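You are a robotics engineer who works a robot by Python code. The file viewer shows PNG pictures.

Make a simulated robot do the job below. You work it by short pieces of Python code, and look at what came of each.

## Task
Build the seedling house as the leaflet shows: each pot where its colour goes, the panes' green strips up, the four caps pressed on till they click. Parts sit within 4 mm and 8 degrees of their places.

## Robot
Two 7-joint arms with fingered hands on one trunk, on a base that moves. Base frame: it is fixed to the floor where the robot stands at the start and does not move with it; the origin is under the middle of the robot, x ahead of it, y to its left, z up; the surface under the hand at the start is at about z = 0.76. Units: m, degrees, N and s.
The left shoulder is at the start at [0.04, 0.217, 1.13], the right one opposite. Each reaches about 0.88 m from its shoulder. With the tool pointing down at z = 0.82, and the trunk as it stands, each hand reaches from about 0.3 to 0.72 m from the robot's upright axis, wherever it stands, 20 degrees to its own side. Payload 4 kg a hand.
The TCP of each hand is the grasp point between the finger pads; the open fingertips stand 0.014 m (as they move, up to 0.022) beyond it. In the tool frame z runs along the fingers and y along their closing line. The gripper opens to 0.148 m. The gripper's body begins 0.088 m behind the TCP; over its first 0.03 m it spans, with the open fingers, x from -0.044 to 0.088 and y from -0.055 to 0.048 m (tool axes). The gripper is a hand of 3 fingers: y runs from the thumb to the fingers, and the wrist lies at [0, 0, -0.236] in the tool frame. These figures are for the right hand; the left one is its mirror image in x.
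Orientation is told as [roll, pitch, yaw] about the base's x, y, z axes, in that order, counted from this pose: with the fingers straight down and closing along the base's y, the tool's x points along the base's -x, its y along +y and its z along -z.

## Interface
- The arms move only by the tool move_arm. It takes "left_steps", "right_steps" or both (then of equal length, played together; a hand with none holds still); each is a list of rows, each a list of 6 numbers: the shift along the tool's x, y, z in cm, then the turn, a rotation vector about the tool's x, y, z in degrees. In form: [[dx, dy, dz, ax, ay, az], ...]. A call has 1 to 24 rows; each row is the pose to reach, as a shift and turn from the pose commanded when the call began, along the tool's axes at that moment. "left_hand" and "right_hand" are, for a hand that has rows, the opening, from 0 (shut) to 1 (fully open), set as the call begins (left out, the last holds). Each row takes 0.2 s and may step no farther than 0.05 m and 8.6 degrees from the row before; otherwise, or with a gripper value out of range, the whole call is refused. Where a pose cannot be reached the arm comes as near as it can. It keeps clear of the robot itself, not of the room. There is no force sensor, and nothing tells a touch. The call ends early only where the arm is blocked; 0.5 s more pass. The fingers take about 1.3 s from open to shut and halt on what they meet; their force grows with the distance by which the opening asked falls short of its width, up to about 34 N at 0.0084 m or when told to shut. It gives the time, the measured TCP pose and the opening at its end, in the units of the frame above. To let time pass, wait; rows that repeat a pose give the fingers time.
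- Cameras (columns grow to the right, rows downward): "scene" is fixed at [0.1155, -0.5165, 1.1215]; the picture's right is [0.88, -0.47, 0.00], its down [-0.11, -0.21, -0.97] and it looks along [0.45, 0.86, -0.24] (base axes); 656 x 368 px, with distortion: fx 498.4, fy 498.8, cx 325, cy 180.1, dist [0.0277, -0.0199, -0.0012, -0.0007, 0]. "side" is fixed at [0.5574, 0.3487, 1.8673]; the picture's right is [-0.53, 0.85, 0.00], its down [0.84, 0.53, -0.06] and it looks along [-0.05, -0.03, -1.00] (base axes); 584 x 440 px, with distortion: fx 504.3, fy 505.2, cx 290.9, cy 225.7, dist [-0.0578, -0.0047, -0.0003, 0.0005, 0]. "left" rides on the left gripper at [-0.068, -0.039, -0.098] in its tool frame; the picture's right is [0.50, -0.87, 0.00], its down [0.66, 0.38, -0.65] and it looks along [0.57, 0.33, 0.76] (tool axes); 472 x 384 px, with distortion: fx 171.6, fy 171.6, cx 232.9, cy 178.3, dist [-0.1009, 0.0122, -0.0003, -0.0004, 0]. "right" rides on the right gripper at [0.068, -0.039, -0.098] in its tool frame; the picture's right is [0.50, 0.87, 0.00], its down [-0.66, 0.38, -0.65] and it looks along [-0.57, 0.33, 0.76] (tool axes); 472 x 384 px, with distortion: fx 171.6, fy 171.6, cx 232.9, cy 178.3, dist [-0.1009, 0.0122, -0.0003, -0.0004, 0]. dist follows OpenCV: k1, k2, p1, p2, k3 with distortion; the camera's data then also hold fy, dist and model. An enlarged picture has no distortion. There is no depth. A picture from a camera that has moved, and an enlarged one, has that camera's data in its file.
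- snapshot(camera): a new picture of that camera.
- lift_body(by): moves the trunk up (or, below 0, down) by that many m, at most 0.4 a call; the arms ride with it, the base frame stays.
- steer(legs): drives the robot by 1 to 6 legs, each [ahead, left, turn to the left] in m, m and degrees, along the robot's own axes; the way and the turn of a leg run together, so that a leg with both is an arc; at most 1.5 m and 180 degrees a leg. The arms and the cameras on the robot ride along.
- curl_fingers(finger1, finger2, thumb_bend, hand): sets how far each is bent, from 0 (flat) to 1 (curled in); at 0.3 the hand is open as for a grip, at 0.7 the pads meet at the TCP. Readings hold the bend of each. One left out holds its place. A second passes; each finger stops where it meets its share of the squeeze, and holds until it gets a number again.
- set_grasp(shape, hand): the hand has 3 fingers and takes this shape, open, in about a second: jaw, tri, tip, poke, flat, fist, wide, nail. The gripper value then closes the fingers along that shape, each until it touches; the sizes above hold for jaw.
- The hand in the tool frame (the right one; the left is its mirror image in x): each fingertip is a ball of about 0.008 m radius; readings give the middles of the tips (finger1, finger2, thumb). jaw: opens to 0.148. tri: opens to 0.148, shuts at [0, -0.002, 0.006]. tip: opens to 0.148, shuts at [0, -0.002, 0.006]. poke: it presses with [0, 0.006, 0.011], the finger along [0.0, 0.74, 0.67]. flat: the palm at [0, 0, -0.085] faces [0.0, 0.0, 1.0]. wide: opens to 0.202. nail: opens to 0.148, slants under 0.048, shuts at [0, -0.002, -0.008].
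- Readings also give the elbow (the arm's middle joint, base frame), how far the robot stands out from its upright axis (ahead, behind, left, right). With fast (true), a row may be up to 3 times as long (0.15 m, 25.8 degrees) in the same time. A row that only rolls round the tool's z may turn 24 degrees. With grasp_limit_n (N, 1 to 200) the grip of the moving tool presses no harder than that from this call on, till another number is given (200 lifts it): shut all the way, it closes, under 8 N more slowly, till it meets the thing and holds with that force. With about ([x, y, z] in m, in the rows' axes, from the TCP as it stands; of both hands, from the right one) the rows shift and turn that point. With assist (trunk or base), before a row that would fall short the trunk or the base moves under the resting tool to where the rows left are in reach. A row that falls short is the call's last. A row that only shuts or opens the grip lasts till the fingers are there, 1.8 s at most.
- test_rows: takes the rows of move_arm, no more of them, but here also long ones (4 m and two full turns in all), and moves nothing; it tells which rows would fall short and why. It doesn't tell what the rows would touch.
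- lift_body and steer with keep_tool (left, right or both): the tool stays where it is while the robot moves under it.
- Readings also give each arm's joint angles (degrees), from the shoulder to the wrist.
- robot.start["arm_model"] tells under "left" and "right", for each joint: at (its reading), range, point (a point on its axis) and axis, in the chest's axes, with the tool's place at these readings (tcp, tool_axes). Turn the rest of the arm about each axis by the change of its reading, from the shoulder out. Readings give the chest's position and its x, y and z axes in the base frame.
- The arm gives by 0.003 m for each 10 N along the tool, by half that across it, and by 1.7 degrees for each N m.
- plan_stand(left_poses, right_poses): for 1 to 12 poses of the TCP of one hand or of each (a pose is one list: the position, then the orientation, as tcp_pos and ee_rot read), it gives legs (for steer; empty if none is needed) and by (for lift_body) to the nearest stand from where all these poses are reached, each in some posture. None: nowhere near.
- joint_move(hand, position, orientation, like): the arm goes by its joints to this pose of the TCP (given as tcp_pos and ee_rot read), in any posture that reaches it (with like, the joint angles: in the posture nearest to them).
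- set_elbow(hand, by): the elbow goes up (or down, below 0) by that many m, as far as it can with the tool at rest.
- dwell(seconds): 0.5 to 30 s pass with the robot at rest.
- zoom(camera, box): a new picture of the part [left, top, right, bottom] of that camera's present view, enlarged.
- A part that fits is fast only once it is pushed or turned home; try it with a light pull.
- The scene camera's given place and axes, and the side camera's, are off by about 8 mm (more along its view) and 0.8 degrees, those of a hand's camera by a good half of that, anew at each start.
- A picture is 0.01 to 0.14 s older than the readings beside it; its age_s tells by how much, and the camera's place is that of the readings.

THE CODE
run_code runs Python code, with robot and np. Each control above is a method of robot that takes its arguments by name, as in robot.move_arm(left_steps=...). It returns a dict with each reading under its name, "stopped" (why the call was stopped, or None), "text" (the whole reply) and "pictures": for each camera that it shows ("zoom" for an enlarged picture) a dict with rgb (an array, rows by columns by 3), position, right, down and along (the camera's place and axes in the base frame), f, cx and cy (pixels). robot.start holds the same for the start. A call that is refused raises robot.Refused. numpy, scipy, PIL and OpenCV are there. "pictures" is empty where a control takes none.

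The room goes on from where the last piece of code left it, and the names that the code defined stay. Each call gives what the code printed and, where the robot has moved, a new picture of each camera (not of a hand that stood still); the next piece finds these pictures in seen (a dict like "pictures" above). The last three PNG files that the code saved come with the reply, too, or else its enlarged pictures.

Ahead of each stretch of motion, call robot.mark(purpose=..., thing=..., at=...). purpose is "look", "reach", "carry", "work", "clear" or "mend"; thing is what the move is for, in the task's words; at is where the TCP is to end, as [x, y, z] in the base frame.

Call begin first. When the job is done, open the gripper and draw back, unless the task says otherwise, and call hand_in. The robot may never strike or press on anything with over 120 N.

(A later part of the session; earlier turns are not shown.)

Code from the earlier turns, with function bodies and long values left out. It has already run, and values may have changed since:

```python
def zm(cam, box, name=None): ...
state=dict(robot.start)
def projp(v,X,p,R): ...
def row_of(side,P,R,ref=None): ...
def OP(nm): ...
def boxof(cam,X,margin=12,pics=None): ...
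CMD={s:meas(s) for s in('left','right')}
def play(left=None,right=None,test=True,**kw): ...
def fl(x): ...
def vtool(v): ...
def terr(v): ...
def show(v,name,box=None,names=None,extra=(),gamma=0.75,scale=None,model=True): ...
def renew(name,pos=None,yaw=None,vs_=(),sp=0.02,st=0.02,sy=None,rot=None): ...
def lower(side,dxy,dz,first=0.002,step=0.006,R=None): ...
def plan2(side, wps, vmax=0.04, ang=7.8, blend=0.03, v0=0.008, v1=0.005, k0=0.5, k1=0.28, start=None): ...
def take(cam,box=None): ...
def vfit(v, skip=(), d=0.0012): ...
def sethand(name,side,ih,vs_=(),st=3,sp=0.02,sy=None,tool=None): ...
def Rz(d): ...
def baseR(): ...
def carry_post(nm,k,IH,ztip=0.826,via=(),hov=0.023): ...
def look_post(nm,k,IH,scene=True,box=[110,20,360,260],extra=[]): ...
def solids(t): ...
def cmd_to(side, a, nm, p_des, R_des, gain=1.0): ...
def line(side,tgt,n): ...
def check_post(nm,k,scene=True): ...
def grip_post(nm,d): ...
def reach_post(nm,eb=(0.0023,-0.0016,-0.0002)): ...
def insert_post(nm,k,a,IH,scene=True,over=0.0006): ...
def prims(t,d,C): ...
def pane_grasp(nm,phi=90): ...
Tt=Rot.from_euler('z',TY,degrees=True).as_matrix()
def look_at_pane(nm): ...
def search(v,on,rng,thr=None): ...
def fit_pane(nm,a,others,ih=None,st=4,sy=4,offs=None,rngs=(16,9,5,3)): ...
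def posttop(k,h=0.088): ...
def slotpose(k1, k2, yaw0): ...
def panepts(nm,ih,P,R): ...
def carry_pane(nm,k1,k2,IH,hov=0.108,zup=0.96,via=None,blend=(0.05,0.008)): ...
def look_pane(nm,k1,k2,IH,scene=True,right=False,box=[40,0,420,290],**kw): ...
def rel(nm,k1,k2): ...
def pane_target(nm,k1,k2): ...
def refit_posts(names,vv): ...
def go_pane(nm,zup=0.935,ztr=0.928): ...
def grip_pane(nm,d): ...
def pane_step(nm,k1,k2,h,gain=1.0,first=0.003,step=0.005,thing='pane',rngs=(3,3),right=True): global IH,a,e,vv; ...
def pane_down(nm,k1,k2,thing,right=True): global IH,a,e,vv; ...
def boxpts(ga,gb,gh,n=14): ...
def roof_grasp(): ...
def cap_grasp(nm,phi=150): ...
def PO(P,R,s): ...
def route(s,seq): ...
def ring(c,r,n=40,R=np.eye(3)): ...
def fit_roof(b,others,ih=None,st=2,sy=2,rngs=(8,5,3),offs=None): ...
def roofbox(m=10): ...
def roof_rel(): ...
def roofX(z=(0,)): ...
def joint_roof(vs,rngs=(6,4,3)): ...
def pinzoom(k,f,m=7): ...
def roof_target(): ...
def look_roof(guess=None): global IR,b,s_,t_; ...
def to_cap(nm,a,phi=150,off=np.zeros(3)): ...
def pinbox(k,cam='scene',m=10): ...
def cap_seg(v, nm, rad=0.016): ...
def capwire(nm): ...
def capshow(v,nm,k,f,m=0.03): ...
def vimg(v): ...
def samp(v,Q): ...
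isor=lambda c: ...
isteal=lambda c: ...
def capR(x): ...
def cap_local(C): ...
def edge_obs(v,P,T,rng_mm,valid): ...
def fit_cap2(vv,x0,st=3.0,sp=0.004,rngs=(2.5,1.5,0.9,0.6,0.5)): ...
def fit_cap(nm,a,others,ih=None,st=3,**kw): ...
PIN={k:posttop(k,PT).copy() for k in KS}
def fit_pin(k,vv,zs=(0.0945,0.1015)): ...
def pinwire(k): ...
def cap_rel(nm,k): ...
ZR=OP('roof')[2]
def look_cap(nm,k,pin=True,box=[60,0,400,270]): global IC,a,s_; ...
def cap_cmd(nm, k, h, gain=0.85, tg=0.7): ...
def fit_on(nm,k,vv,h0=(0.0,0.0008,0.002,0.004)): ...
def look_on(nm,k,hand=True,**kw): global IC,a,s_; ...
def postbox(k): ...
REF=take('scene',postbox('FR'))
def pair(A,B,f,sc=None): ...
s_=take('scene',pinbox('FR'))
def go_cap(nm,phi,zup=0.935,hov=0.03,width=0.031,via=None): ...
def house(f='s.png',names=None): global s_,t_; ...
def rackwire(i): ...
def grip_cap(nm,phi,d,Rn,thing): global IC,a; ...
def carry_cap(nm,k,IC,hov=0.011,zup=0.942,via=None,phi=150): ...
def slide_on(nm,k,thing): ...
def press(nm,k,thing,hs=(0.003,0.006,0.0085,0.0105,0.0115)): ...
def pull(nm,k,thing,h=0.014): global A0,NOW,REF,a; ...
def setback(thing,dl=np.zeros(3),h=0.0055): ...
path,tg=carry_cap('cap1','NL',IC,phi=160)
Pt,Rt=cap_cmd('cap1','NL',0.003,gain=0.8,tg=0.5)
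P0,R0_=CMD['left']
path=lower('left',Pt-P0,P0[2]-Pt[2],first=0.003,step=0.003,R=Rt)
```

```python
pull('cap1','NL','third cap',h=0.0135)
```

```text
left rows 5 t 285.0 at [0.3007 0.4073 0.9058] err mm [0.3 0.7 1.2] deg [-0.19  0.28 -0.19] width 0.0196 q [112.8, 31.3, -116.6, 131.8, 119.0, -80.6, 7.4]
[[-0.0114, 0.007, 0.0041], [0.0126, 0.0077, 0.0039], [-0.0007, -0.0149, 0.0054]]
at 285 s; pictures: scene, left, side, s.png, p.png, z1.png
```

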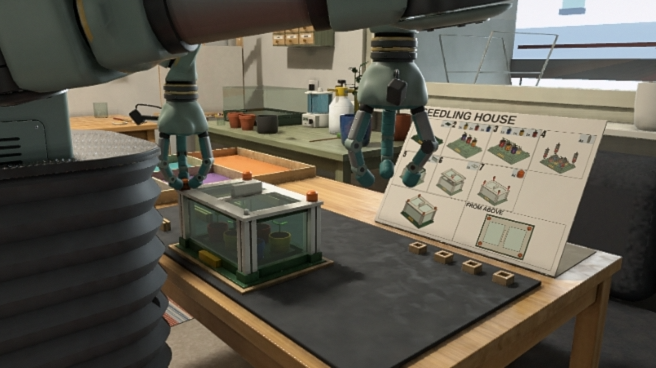

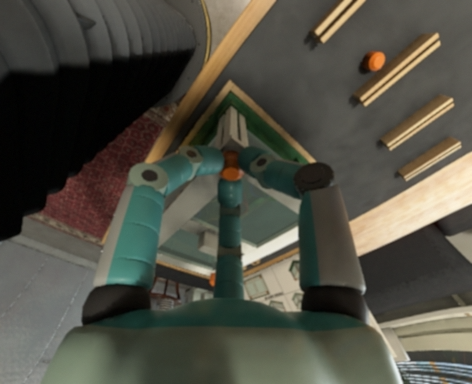

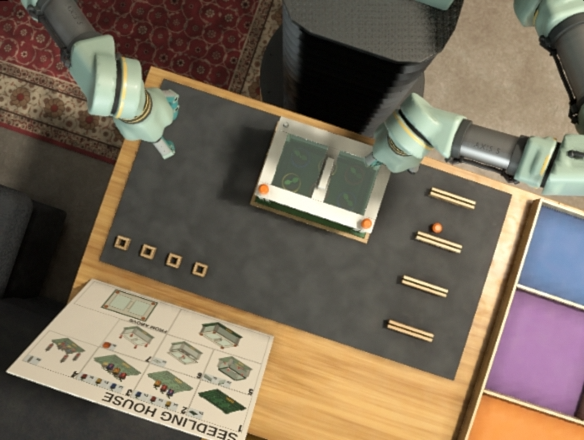

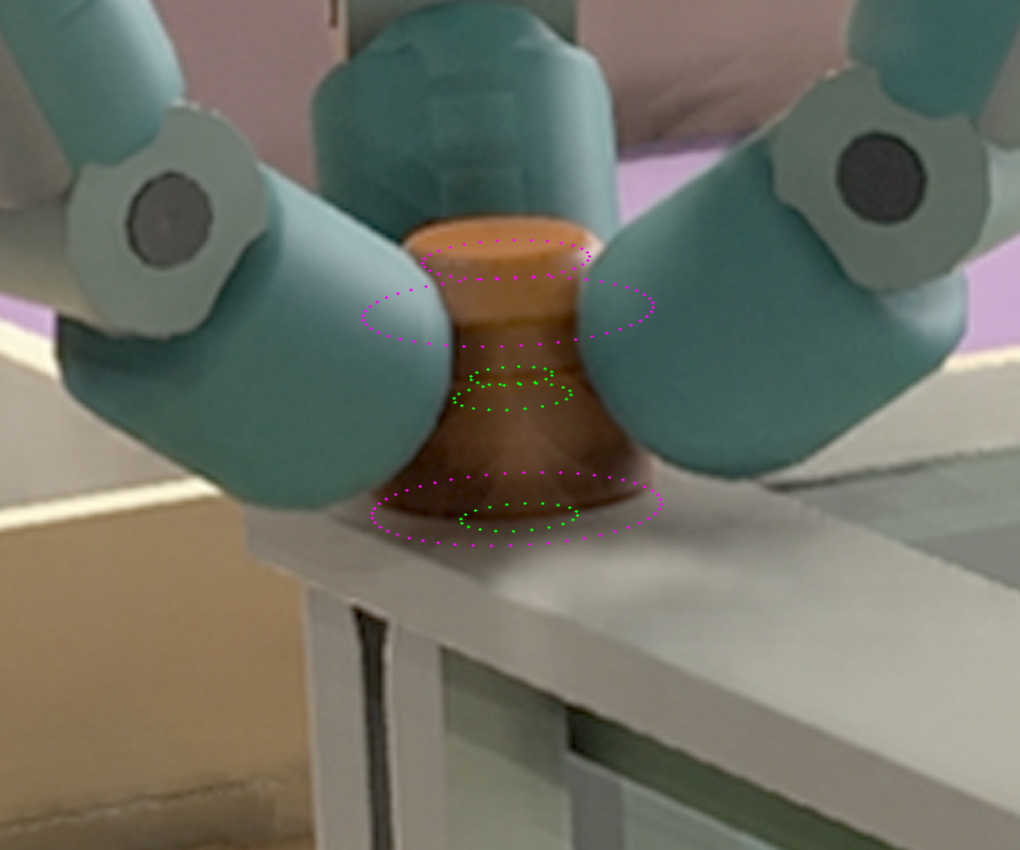

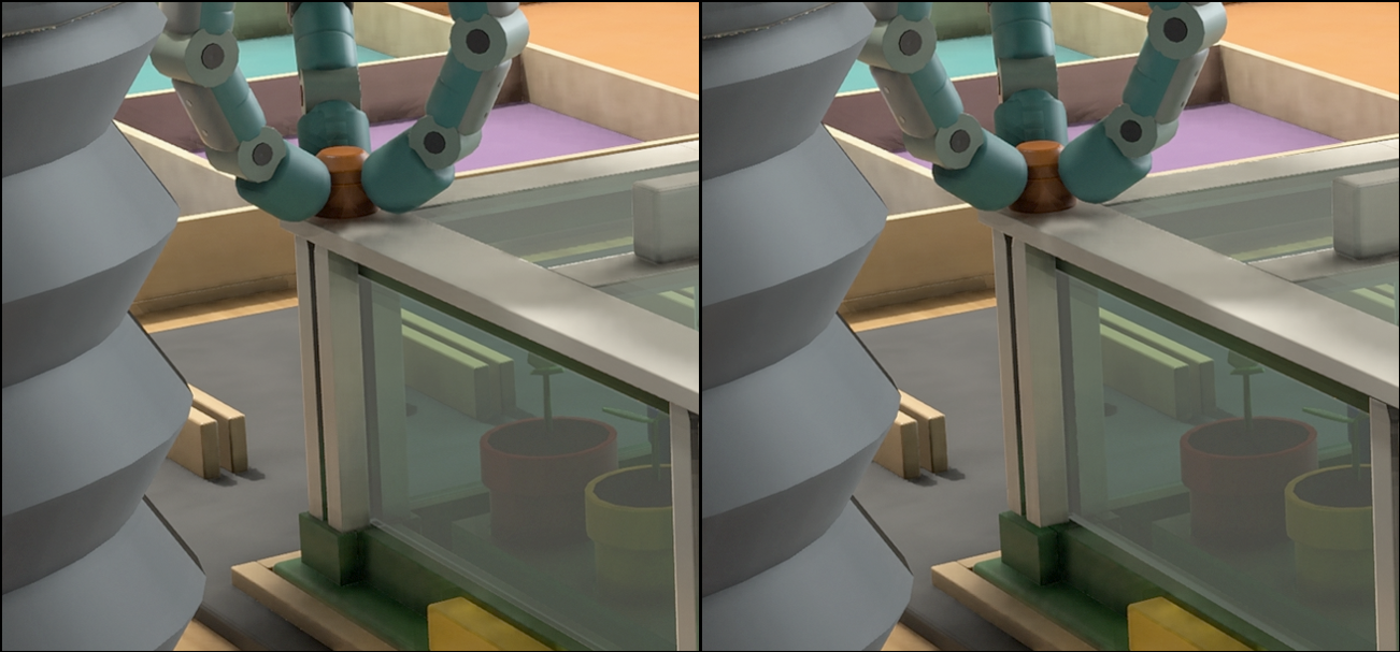

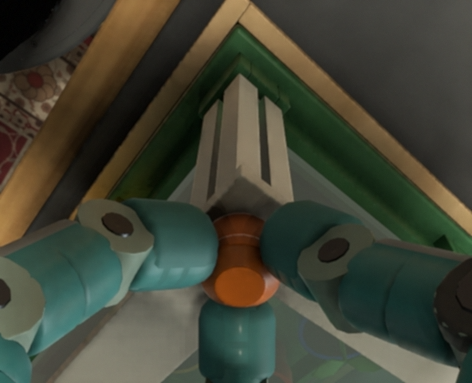

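```python
setback('third cap',h=0.0045)
NOW2=take('scene',postbox('NL')); pair(REF,NOW2,'p.png')
renew('cap1',np.r_[PIN['NL'][:2],ZR+0.0005],0.0,rot=np.zeros(2))
path=go_cap('cap2',150,hov=0.032)
robot.mark(purpose='reach',thing='last cap',at=fl(path[-1][0]))
play(left=path,left_hand=0.2)
house()
a=take('left',[40,0,420,290]); vfit(a); terr(a); d,Rn=to_cap('cap2',a,150)
show(a,'a.png',None,['cap2','base','roof'],extra=[(projp(a,rackwire(i),*vpose(a)),(0,255,0)) for i in(0,1)])
```

```text
left rows 2 t 285.9 at [0.3    0.4072 0.9029] err mm [-0.4  0.6  2.8] deg [-0.19  0.09 -0.19] width 0.0196 q [112.4, 31.4, -116.7, 131.8, 118.4, -80.6, 7.4]
13 [(-0.0017, 'roof'), (0.0016, 'cap1'), (0.0092, 'cap1'), (0.0184, 'cap1'), (0.0362, 'roof'), (0.0567, 'roof'), (0.0842, 'roof'), (0.1034, 'roof'), (0.0838, 'rack2'), (0.0566, 'rack2'), (0.038, 'rack2'), (0.0253, 'rack2'), (0.0167, 'rack2')]
left rows 13 t 289.8 at [0.3461 0.587  0.8188] err mm [0.5 1.2 0.4] deg [-0.24  0.27 -0.01] width 0.0292 q [97.2, 54.0, -116.0, 112.1, 109.7, -83.5, -38.1]
roof fit ['173/197', '173/197', '173/197', '173/197', '173/197', '173/197', '173/197']
roof   [0.393  0.3223 0.885 ] uv [0.4581 0.2203] tilt [ 0.05 -0.05] yaw 13.72 ('sd', array([0.06, 0.07, 0.06]))
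view fit ['212/303', '212/302', '210/301', '208/300', '180/299'] sd [0.1  0.12 0.06]
tool - cmd: mm [-0.55  1.16  0.74] deg [-0.16  0.18  0.03]
to grasp [ -0.1044  -0.6558 -32.0357] [-0.0588 -0.0016  0.0544] fit (np.float64(37.834584760258316), 59)
at 290 s; pictures: scene, left, side, p.png, s.png, a.png
```

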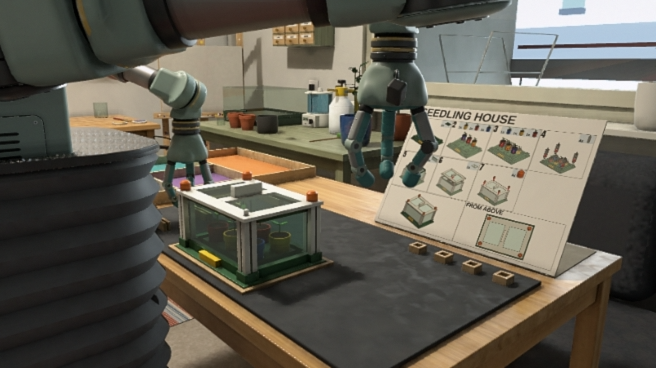

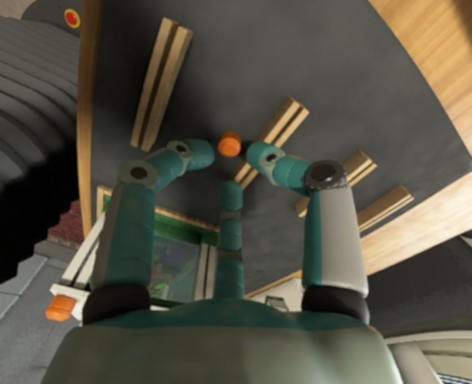

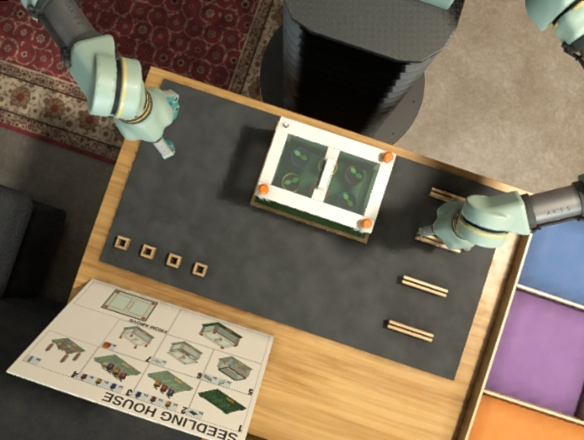

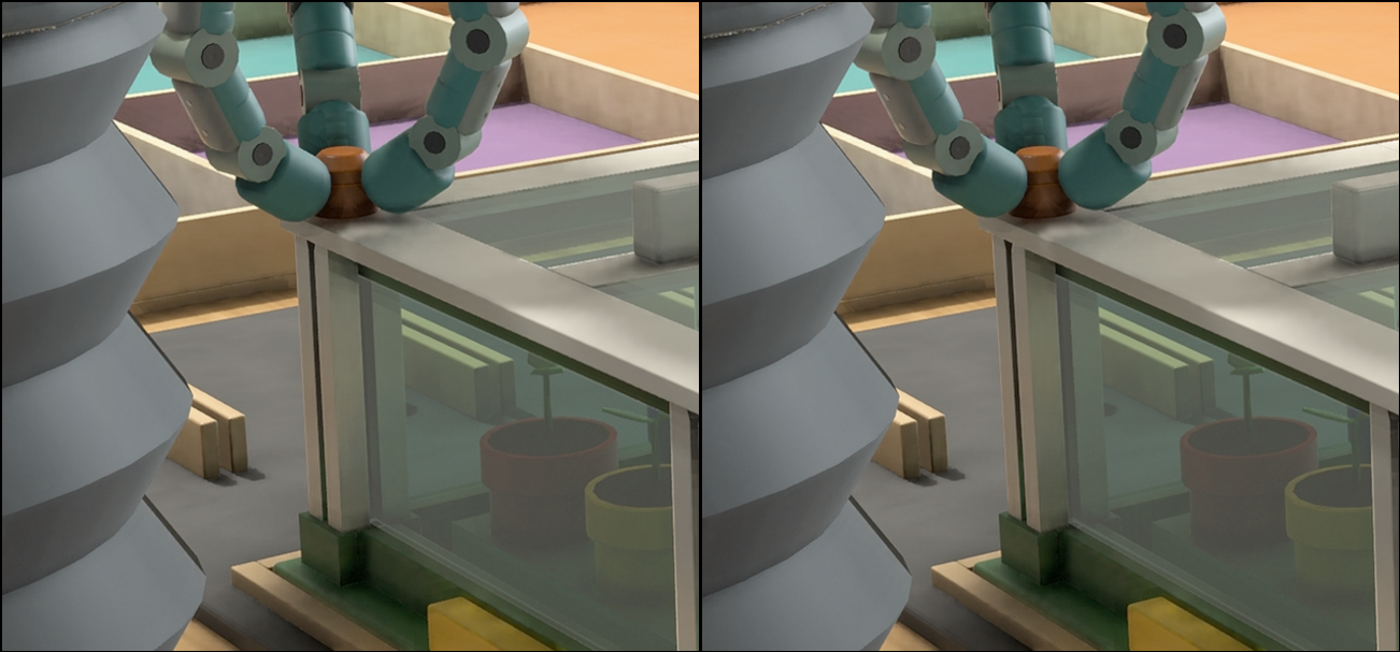

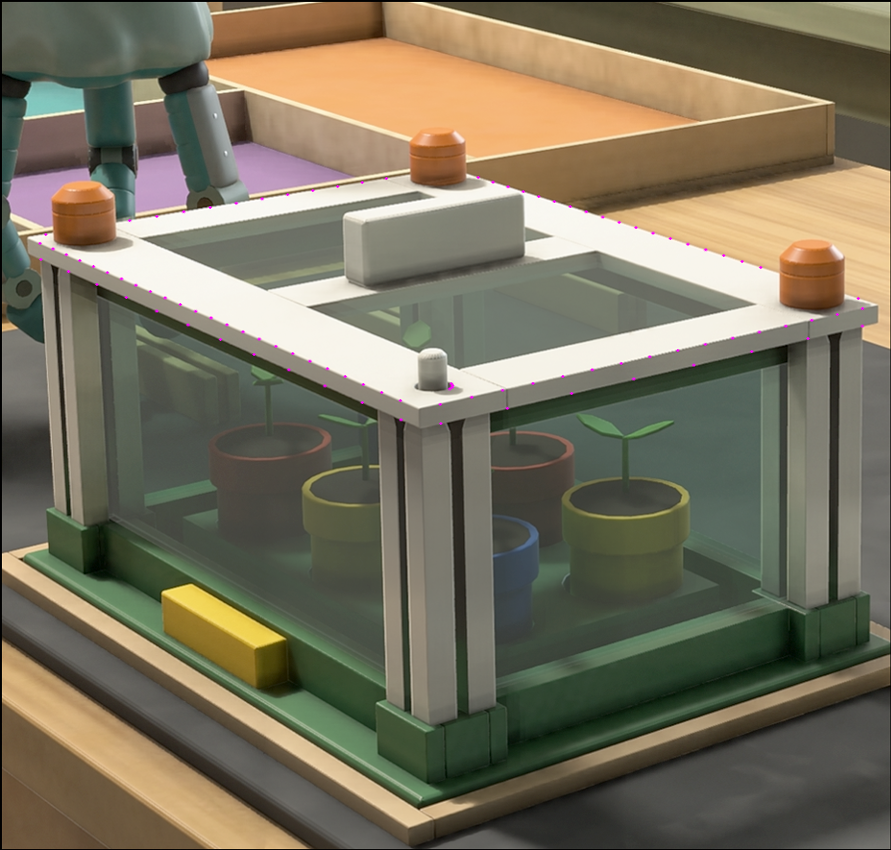

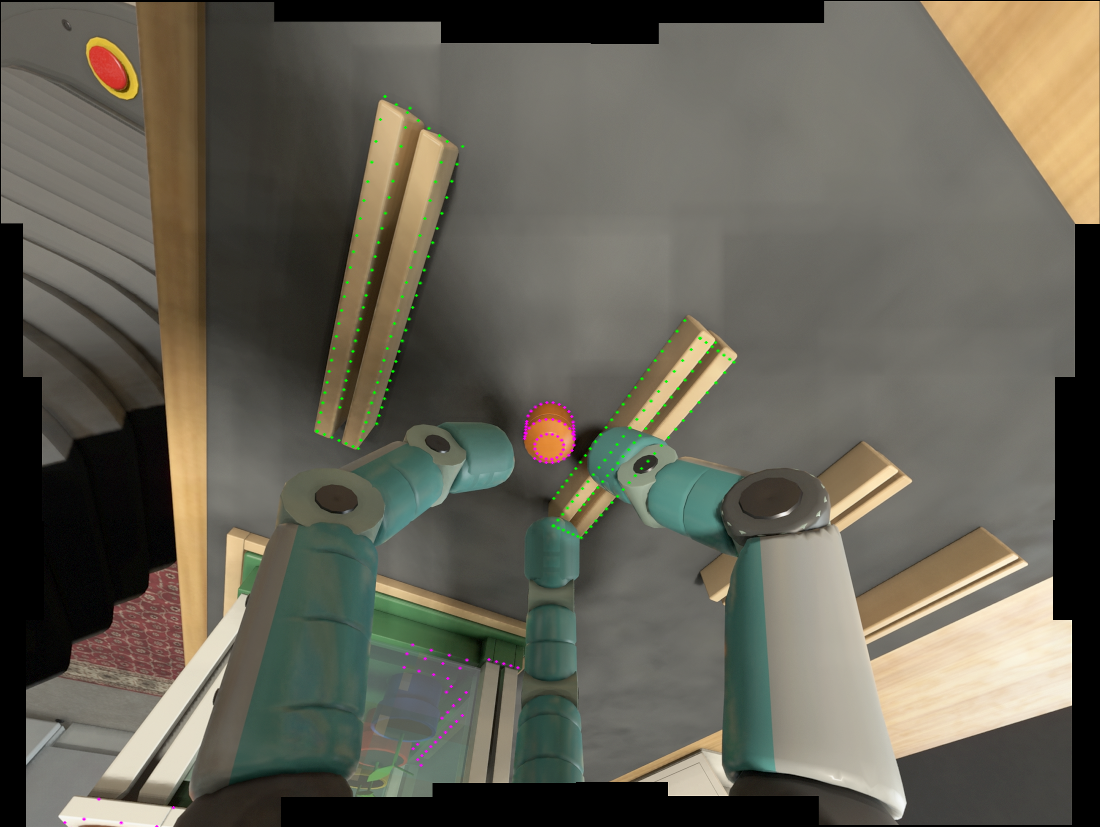

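```python
P0,R0_=CMD['left']; Pe=P0+d*[0.8,0.8,0]+Z*(d[2]+0.0101)
pl=plan2('left',[(np.r_[Pe[:2],P0[2]-0.008],Rn),(Pe,Rn)],blend=0.003,v0=0.004,k0=0.4,v1=0.0018,k1=0.35,vmax=0.009)
robot.mark(purpose='reach',thing='last cap: fingertips on its top',at=fl(Pe)); play(left=pl,left_hand=0.064); print(state['left_fingertips'])
a=take('left',[40,0,420,290]); vfit(a); terr(a); d,_=to_cap('cap2',a,150)
Cw,Rc=vpose(a); q=projp(a,OP('cap2')[None]+Z*0.009,Cw,Rc)[0]
show(a,'a.png',[int(q[0]-260),int(q[1]-200),int(q[0]+260),int(q[1]+200)],[],extra=[(projp(a,capwire('cap2'),Cw,Rc),(255,0,255))])
zm('scene',boxof('scene',[OP('cap2'),OP('cap2')+Z*0.04],14),'z1.png')
```

```text
left rows 6 t 291.4 at [0.3463 0.5863 0.7971] err mm [0.7 1.  0.7] deg [-0.26  0.22 -0.01] width 0.0093 q [94.1, 53.5, -115.9, 111.0, 106.5, -81.2, -38.5]
[[-0.0106, 0.0064, 0.0058], [0.0107, 0.0062, 0.0063], [0.0001, -0.012, 0.0065]]
view fit ['140/195', '132/208', '131/203', '128/187', '125/186'] sd [0.2  0.18 0.16]
tool - cmd: mm [-0.03  0.1   0.45] deg [-0.28  0.38  0.07]
to grasp [-0.2809  1.0249 -9.8136] [ 0.0996 -0.2022 -0.0307] fit (np.float64(2.6406147292787696), 9)
at 291 s; pictures: scene, left, side, a.png, z1.png
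```

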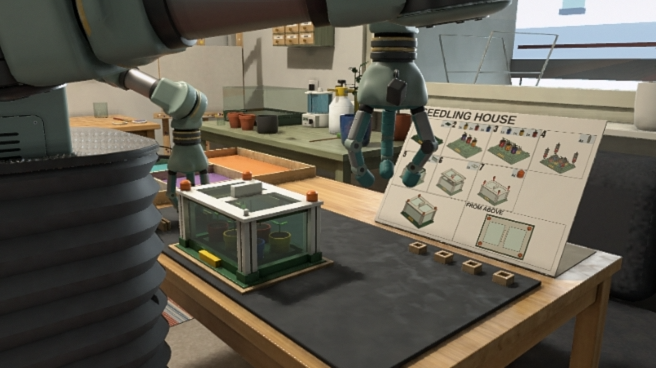

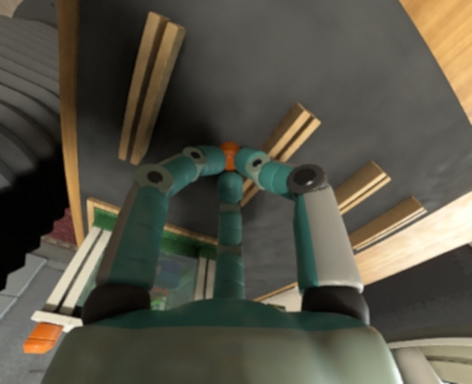

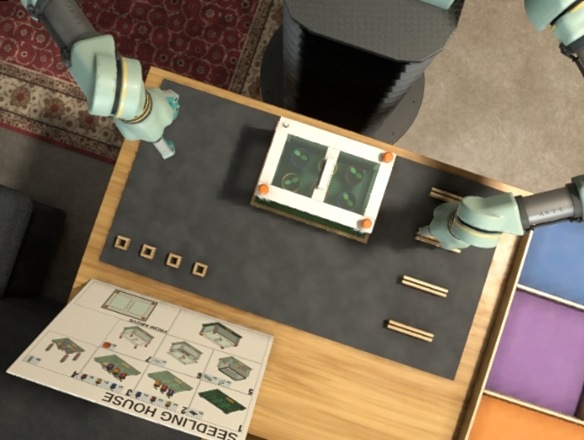

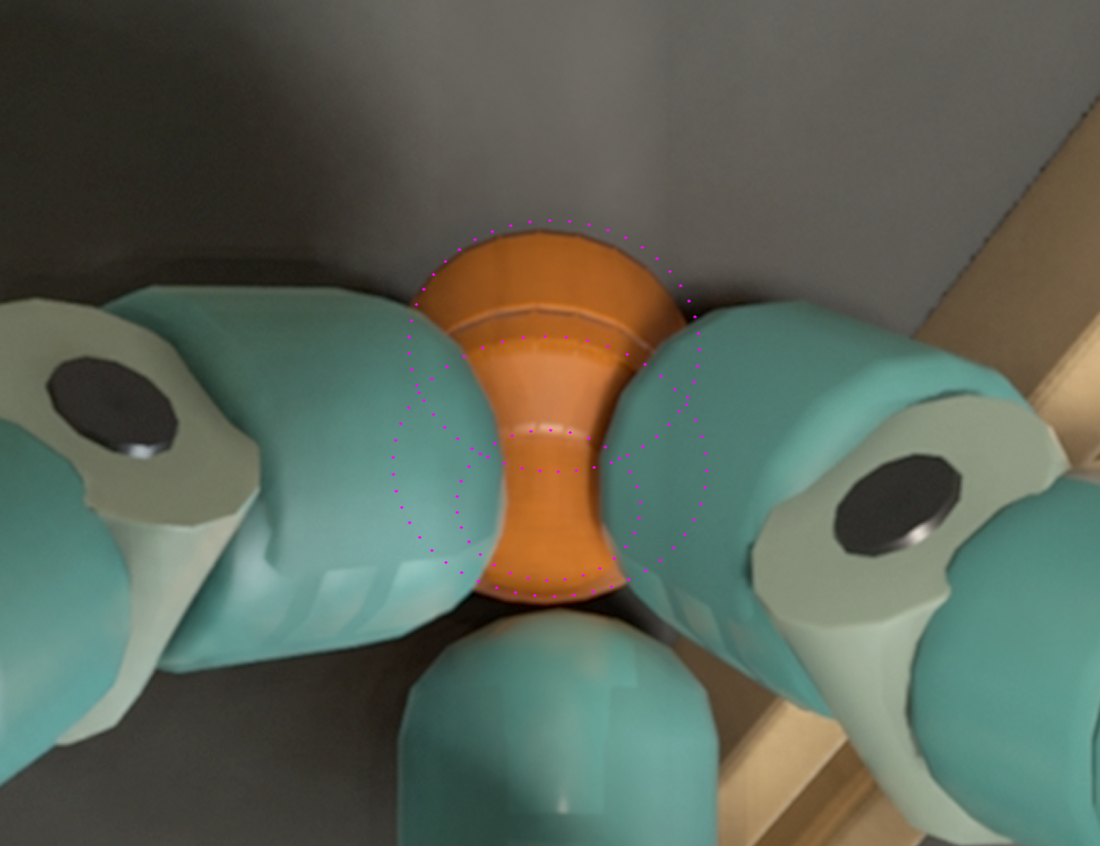

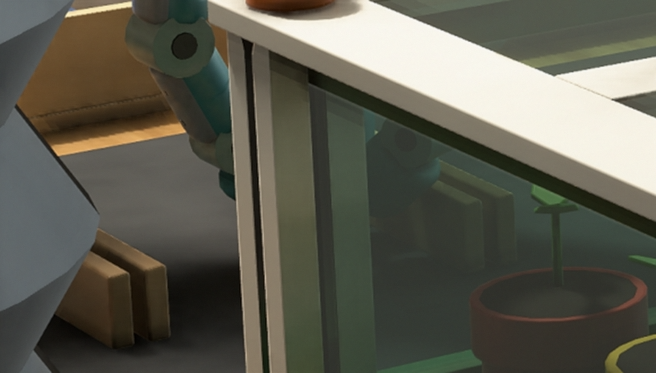

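```python
P0,R0_=CMD['left']; dl=Tt@np.array([-0.012,0,0])-Z*0.0003
robot.mark(purpose='work',thing='last cap: draw it clear of the rack',at=fl(P0+dl))
play(left=[(P0+dl*f,R0_) for f in(0.2,0.5,0.8,1.0)])
a=take('left',[40,0,420,290]); vfit(a,['cap2']); terr(a); P,R=vtool(a)
x0=np.r_[P[:2],0.7668,0,0]; res_=[fit_cap2([a],x0+np.r_[o,0,0,0],st=1.0,sp=0.002,rngs=(1.5,1,0.6)) for o in[(0,0),(0.001,0),(-0.001,0),(0,0.001),(0,-0.001)]]; res_.sort(key=lambda r:-r[1]); x=res_[0][0]
print([round(r[1]) for r in res_],Tt.T@x[:3],np.degrees(x[3:]),Tt.T@P)
ray=x[:3]+Z*0.009-vpose(a)[0]; p=x[:3]+ray*(0.7668-x[2])/ray[2]; print(Tt.T@p)
renew('cap2',p,0.0,vs_=[a],rot=np.zeros(2),st=0.02,sp=0.003)
Cw,Rc=vpose(a); q=projp(a,OP('cap2')[None]+Z*0.009,Cw,Rc)[0]
show(a,'a.png',[int(q[0]-260),int(q[1]-200),int(q[0]+260),int(q[1]+200)],[],extra=[(projp(a,capwire('cap2'),Cw,Rc),(255,0,255))])
```

```text
left rows 4 t 292.5 at [0.3346 0.583  0.7975] err mm [0.7 0.5 1.4] deg [-0.16  0.19 -0.05] width 0.0093 q [94.2, 54.6, -116.2, 113.8, 105.4, -81.4, -36.6]
view fit ['127/201', '125/202', '117/203', '112/202', '103/203'] sd [0.2  0.2  0.07]
tool - cmd: mm [-0.67  0.29  1.66] deg [-0.11  0.16  0.04]
[49, 40, 39, 24, 19] [0.4659 0.4863 0.7666] [-7.3984 -7.7928] [0.4616 0.4874 0.7977]
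[0.4658 0.4864 0.7668]
at 292 s; pictures: scene, left, side, a.png
```

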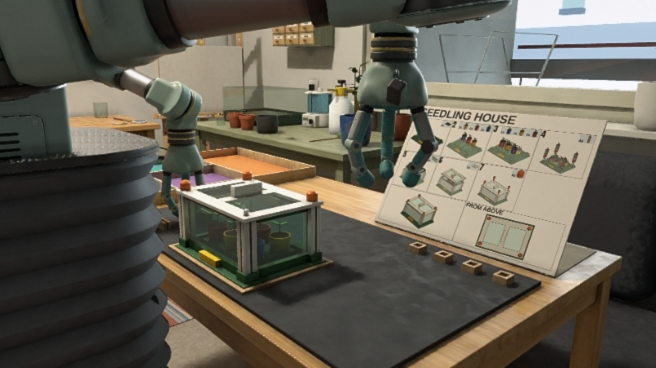

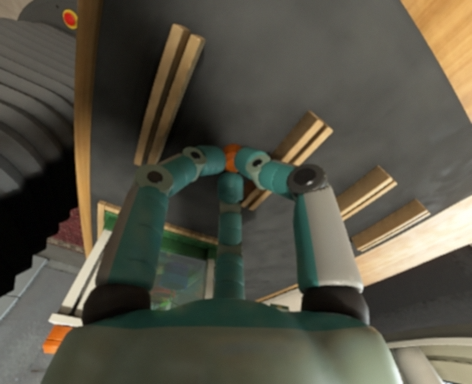

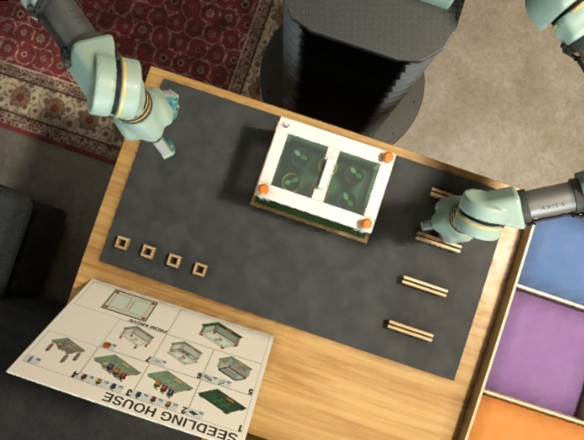

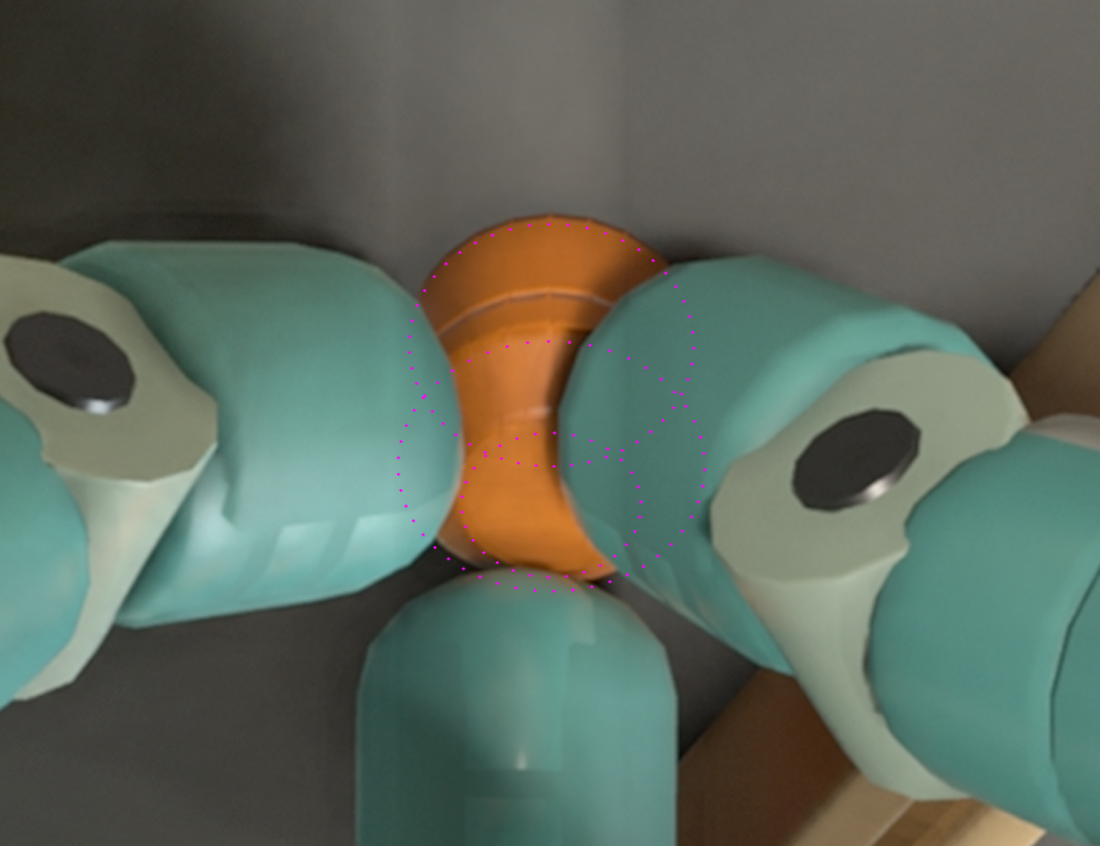

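```python
P0,R0_=CMD['left']; dl=Tt@np.array([0.003,-0.0005,0])
robot.mark(purpose='reach',thing='last cap',at=fl(P0+dl-Z*0.01))
play(left=[(P0+Z*0.0003,R0_),(P0+dl*0.7-Z*0.001,R0_),(P0+dl-Z*0.004,R0_)],left_hand=0.19)
a=take('left',[40,0,420,290]); vfit(a,['cap2']); terr(a); P,R=vtool(a)
def cap_on_mat(nm,a):
    P,R=vtool(a); x0=np.r_[OP(nm)[:2],0.7668,0,0]; res_=[fit_cap2([a],x0+np.r_[o,0,0,0],st=0.2,sp=0.002,rngs=(1.5,1,0.6)) for o in[(0,0),(0.0015,0),(-0.0015,0),(0,0.0015),(0,-0.0015)]]; res_.sort(key=lambda r:-r[1]); x=res_[0][0]
    ray=x[:3]+Z*0.012-vpose(a)[0]; p=x[:3]+ray*(0.7668-x[2])/ray[2]; print([round(r[1]) for r in res_],Tt.T@x[:3],np.degrees(x[3:]),'->',Tt.T@p,'tool',Tt.T@P)
    renew(nm,p,0.0,vs_=[a],rot=np.zeros(2),st=0.02,sp=0.003)
    Cw,Rc=vpose(a); q=projp(a,OP(nm)[None]+Z*0.009,Cw,Rc)[0]
    show(a,'a.png',[int(q[0]-300),int(q[1]-220),int(q[0]+300),int(q[1]+240)],[],extra=[(projp(a,capwire(nm),Cw,Rc),(255,0,255)),(projp(a,rackwire(1),Cw,Rc),(0,255,0))])
cap_on_mat('cap2',a); d,Rn=to_cap('cap2',a,150)
```

```text
left rows 3 t 293.9 at [0.3372 0.5832 0.7928] err mm [0.2 0.5 0.7] deg [-0.18  0.22 -0.04] width 0.0284 q [93.5, 54.1, -116.1, 112.9, 104.9, -81.0, -37.0]
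view fit ['105/155', '105/155', '99/157', '93/151', '93/152'] sd [0.22 0.21 0.15]
tool - cmd: mm [-1.03  0.05  0.72] deg [-0.12  0.21  0.03]
[126, 126, 125, 124, 124] [0.4653 0.4878 0.7679] [-0.7952 -1.0574] -> [0.4657 0.4871 0.7668] tool [0.4642 0.4868 0.7928]
to grasp [ 1.439   0.3272 -5.6996] [-0.0619 -0.0325  0.0107] fit (np.float64(26.04421307549042), 43)
at 294 s; pictures: scene, left, side, a.png
```

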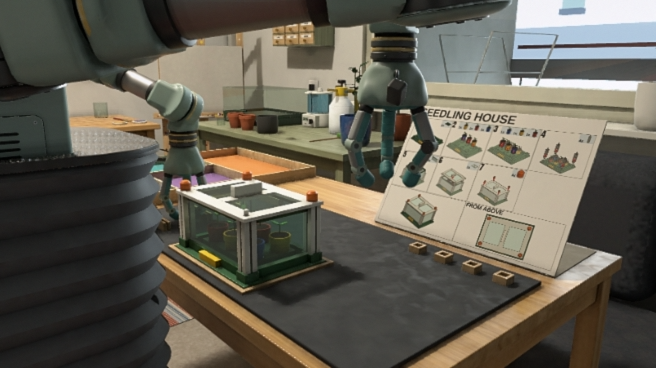

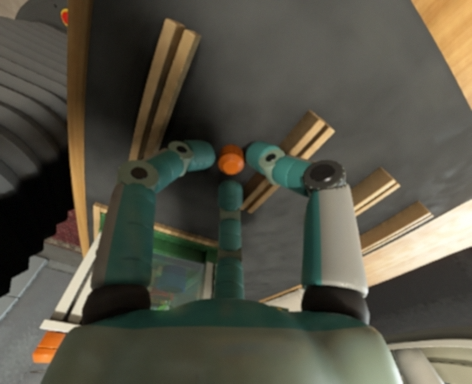

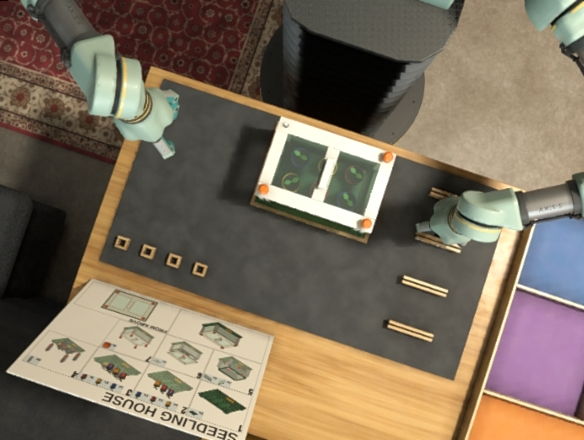

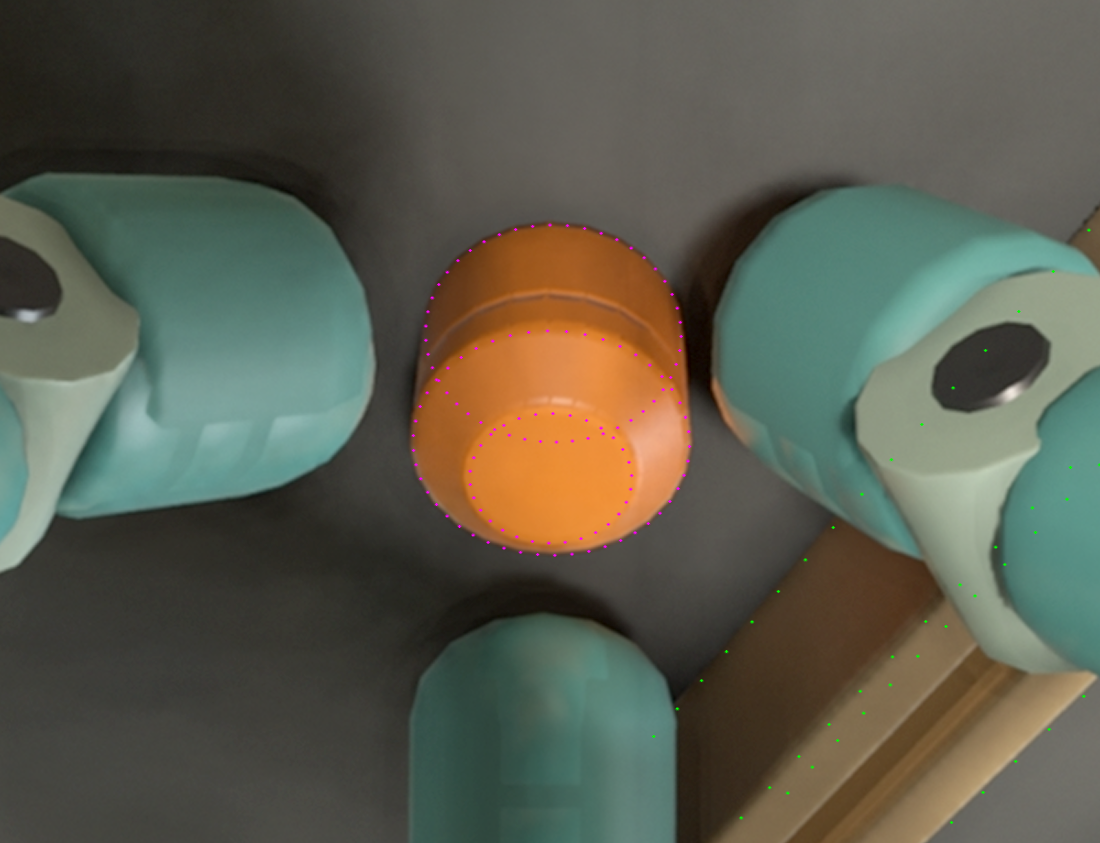

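```python
P0,R0_=CMD['left']; Pe=P0+d*[0.5,0.5,1]
play(left=[(P0+(Pe-P0)*np.array([1,1,0.6]),R0_),(Pe,R0_)])
a=take('left',[40,0,420,290]); vfit(a); terr(a); d,_=to_cap('cap2',a,150)
assert np.linalg.norm(d)<0.0025
P0,R0_=CMD['left']; play(left=[(P0+d*[0.3,0.3,1.0],R0_)]*3,left_hand=0.095); print(state['left_fingertips'])
a=take('left',[40,0,420,290]); vfit(a,['cap2']); terr(a); P,R=vtool(a); print(R.T@(OP('cap2')+Z*0.0006-P)*1000)
IC=(np.array([0.0011,-0.0009,0.0185]),np.diag([-1,1,-1.])); sethand('cap2','left',IC,vs_=[a],tool=(P,R))
Cw,Rc=vpose(a); q=projp(a,OP('cap2')[None]+Z*0.009,Cw,Rc)[0]
show(a,'a.png',[int(q[0]-200),int(q[1]-160),int(q[0]+200),int(q[1]+160)],[],extra=[(projp(a,capwire('cap2'),Cw,Rc),(255,0,255))])
path,tg=carry_cap('cap2','NR',IC,phi=150,zup=0.946)
print([(Tt.T@p[0]).round(3).tolist() for p in path]); print(robot.test_rows(left_steps=[row_of('left',*p) for p in path])['text'])
```

```text
left rows 2 t 294.8 at [0.3378 0.5839 0.7874] err mm [0.2 0.9 1. ] deg [-0.27  0.21  0.05] width 0.0284 q [92.7, 53.9, -116.0, 112.2, 104.3, -80.4, -37.4]
view fit ['117/197', '114/197', '113/197', '113/197', '108/197'] sd [0.13 0.13 0.13]
tool - cmd: mm [-0.13  0.24  1.1 ] deg [-0.14  0.16  0.08]
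to grasp [-0.1959  0.1972 -0.3822] [-0.0407  0.025  -0.0395] fit (np.float64(26.634928502639085), 45)
left rows 3 t 295.9 at [0.3377 0.584  0.7873] err mm [0.2 0.9 1.3] deg [-0.23  0.18 -0.04] width 0.0193 q [92.5, 53.9, -116.0, 112.2, 104.1, -80.3, -37.4]
[[-0.013, 0.0085, 0.0047], [0.0119, 0.0066, 0.0053], [0.0002, -0.0149, 0.0045]]
view fit ['97/165', '97/165', '86/162', '86/162', '74/161'] sd [0.23 0.22 0.14]
tool - cmd: mm [-0.39  0.36  0.54] deg [-0.11  0.18  0.06]
[ 0.1011  0.0182 19.1422]
rows 20 (0.0156, 'rack2') cap [0.0184, 0.0188, 0.032, 0.0643, 0.1034, 0.1221, 0.0891, 0.0576, 0.0424, 0.0365, 0.0405, 0.021, 0.0283, 0.0426, 0.0363, 0.0332, 0.0302, 0.0226, 0.0167, 0.0125]
[[0.466, 0.487, 0.795], [0.466, 0.487, 0.809], [0.466, 0.487, 0.831], [0.466, 0.487, 0.866], [0.466, 0.486, 0.907], [0.462, 0.467, 0.94], [0.454, 0.428, 0.946], [0.446, 0.389, 0.946], [0.437, 0.349, 0.946], [0.429, 0.31, 0.946], [0.421, 0.271, 0.946], [0.413, 0.231, 0.946], [0.405, 0.193, 0.946], [0.399, 0.164, 0.946], [0.394, 0.142, 0.946], [0.391, 0.127, 0.946], [0.389, 0.116, 0.943], [0.389, 0.114, 0.935], [0.389, 0.114, 0.929], [0.389, 0.114, 0.924]]
every row is in reach
left fingertips at the last pose, as now bent (base frame): [[0.337, 0.2, 0.921], [0.361, 0.194, 0.921], [0.356, 0.218, 0.921]]
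at 296 s; pictures: scene, left, side, a.png
```

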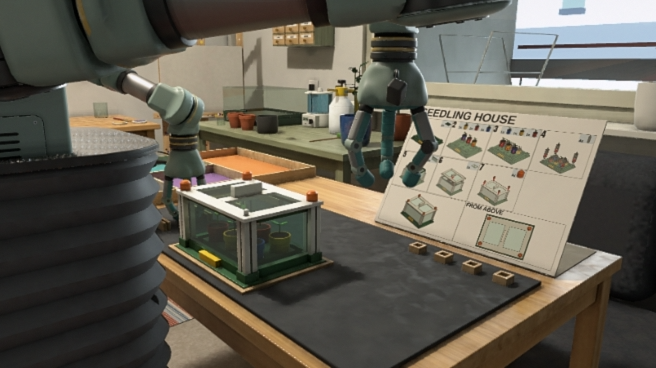

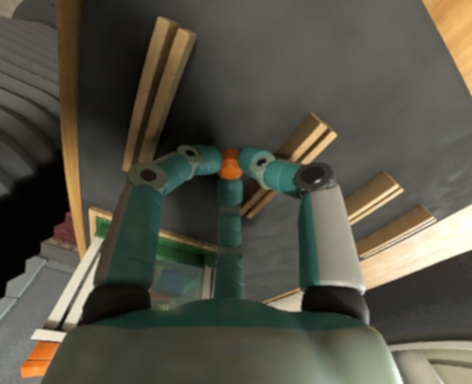

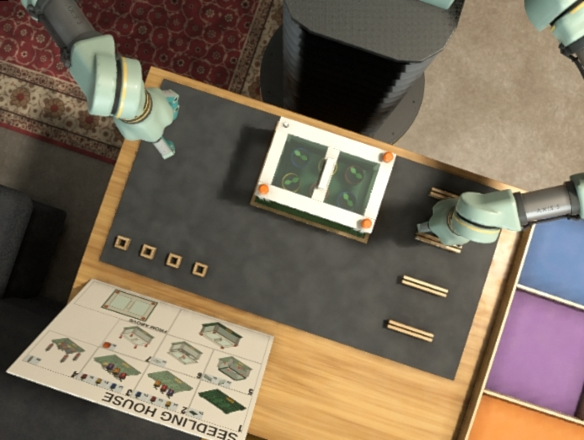

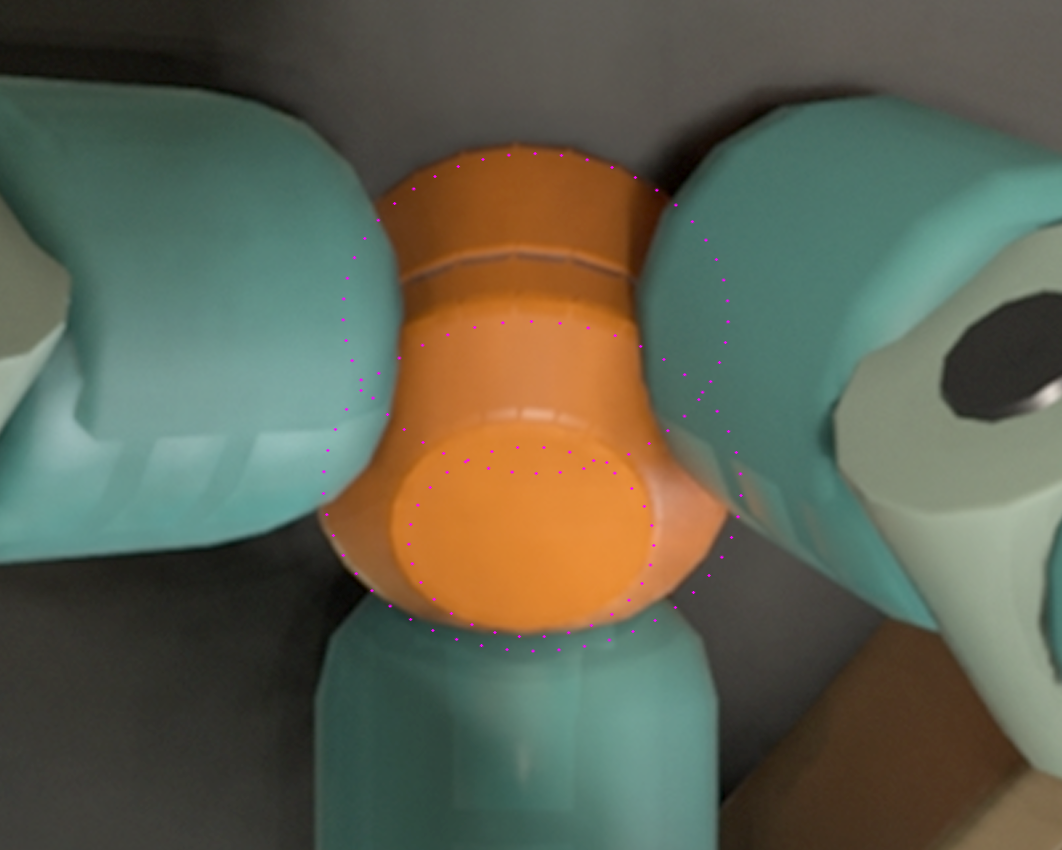

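```python
robot.mark(purpose='carry',thing='last cap',at=fl(tg-Z*0.021))
play(left=path); print(state['left_fingertips']); look_cap('cap2','NR')
```

```text
left rows 20 t 301.0 at [0.3508 0.2035 0.9256] err mm [0.2 0.8 1.5] deg [-0.32  0.21  0.04] width 0.0192 q [111.4, -1.9, -108.4, 108.0, 128.4, -79.1, 5.3]
[[-0.0128, 0.0064, 0.0044], [0.0111, 0.0065, 0.0052], [0.0002, -0.0149, 0.0045]]
view fit ['99/130', '89/132', '57/115', '56/129', '47/129'] sd [0.14 0.16 0.18]
tool - cmd: mm [-1.04 -0.37  2.  ] deg [-0.22  0.16  0.09]
cap2 fit ['114', '114', '114', '113', '113'] [78, 76] uvz [0.3888 0.114  0.9076] in hand: grip point [ 0.3991 -1.2183  4.2365] axis [-2.61 -1.74]
pin NR moved [ 0.0013 -0.1187] [21, 24] vs socket [0.6097 0.2616]
  cap - pin (u,v) mm [-0.83 -0.68] bottom above pin top 12.3, above roof 22.6 tilt [-1.4  2.8]
at 301 s; pictures: scene, left, side, s.png, a.png
```

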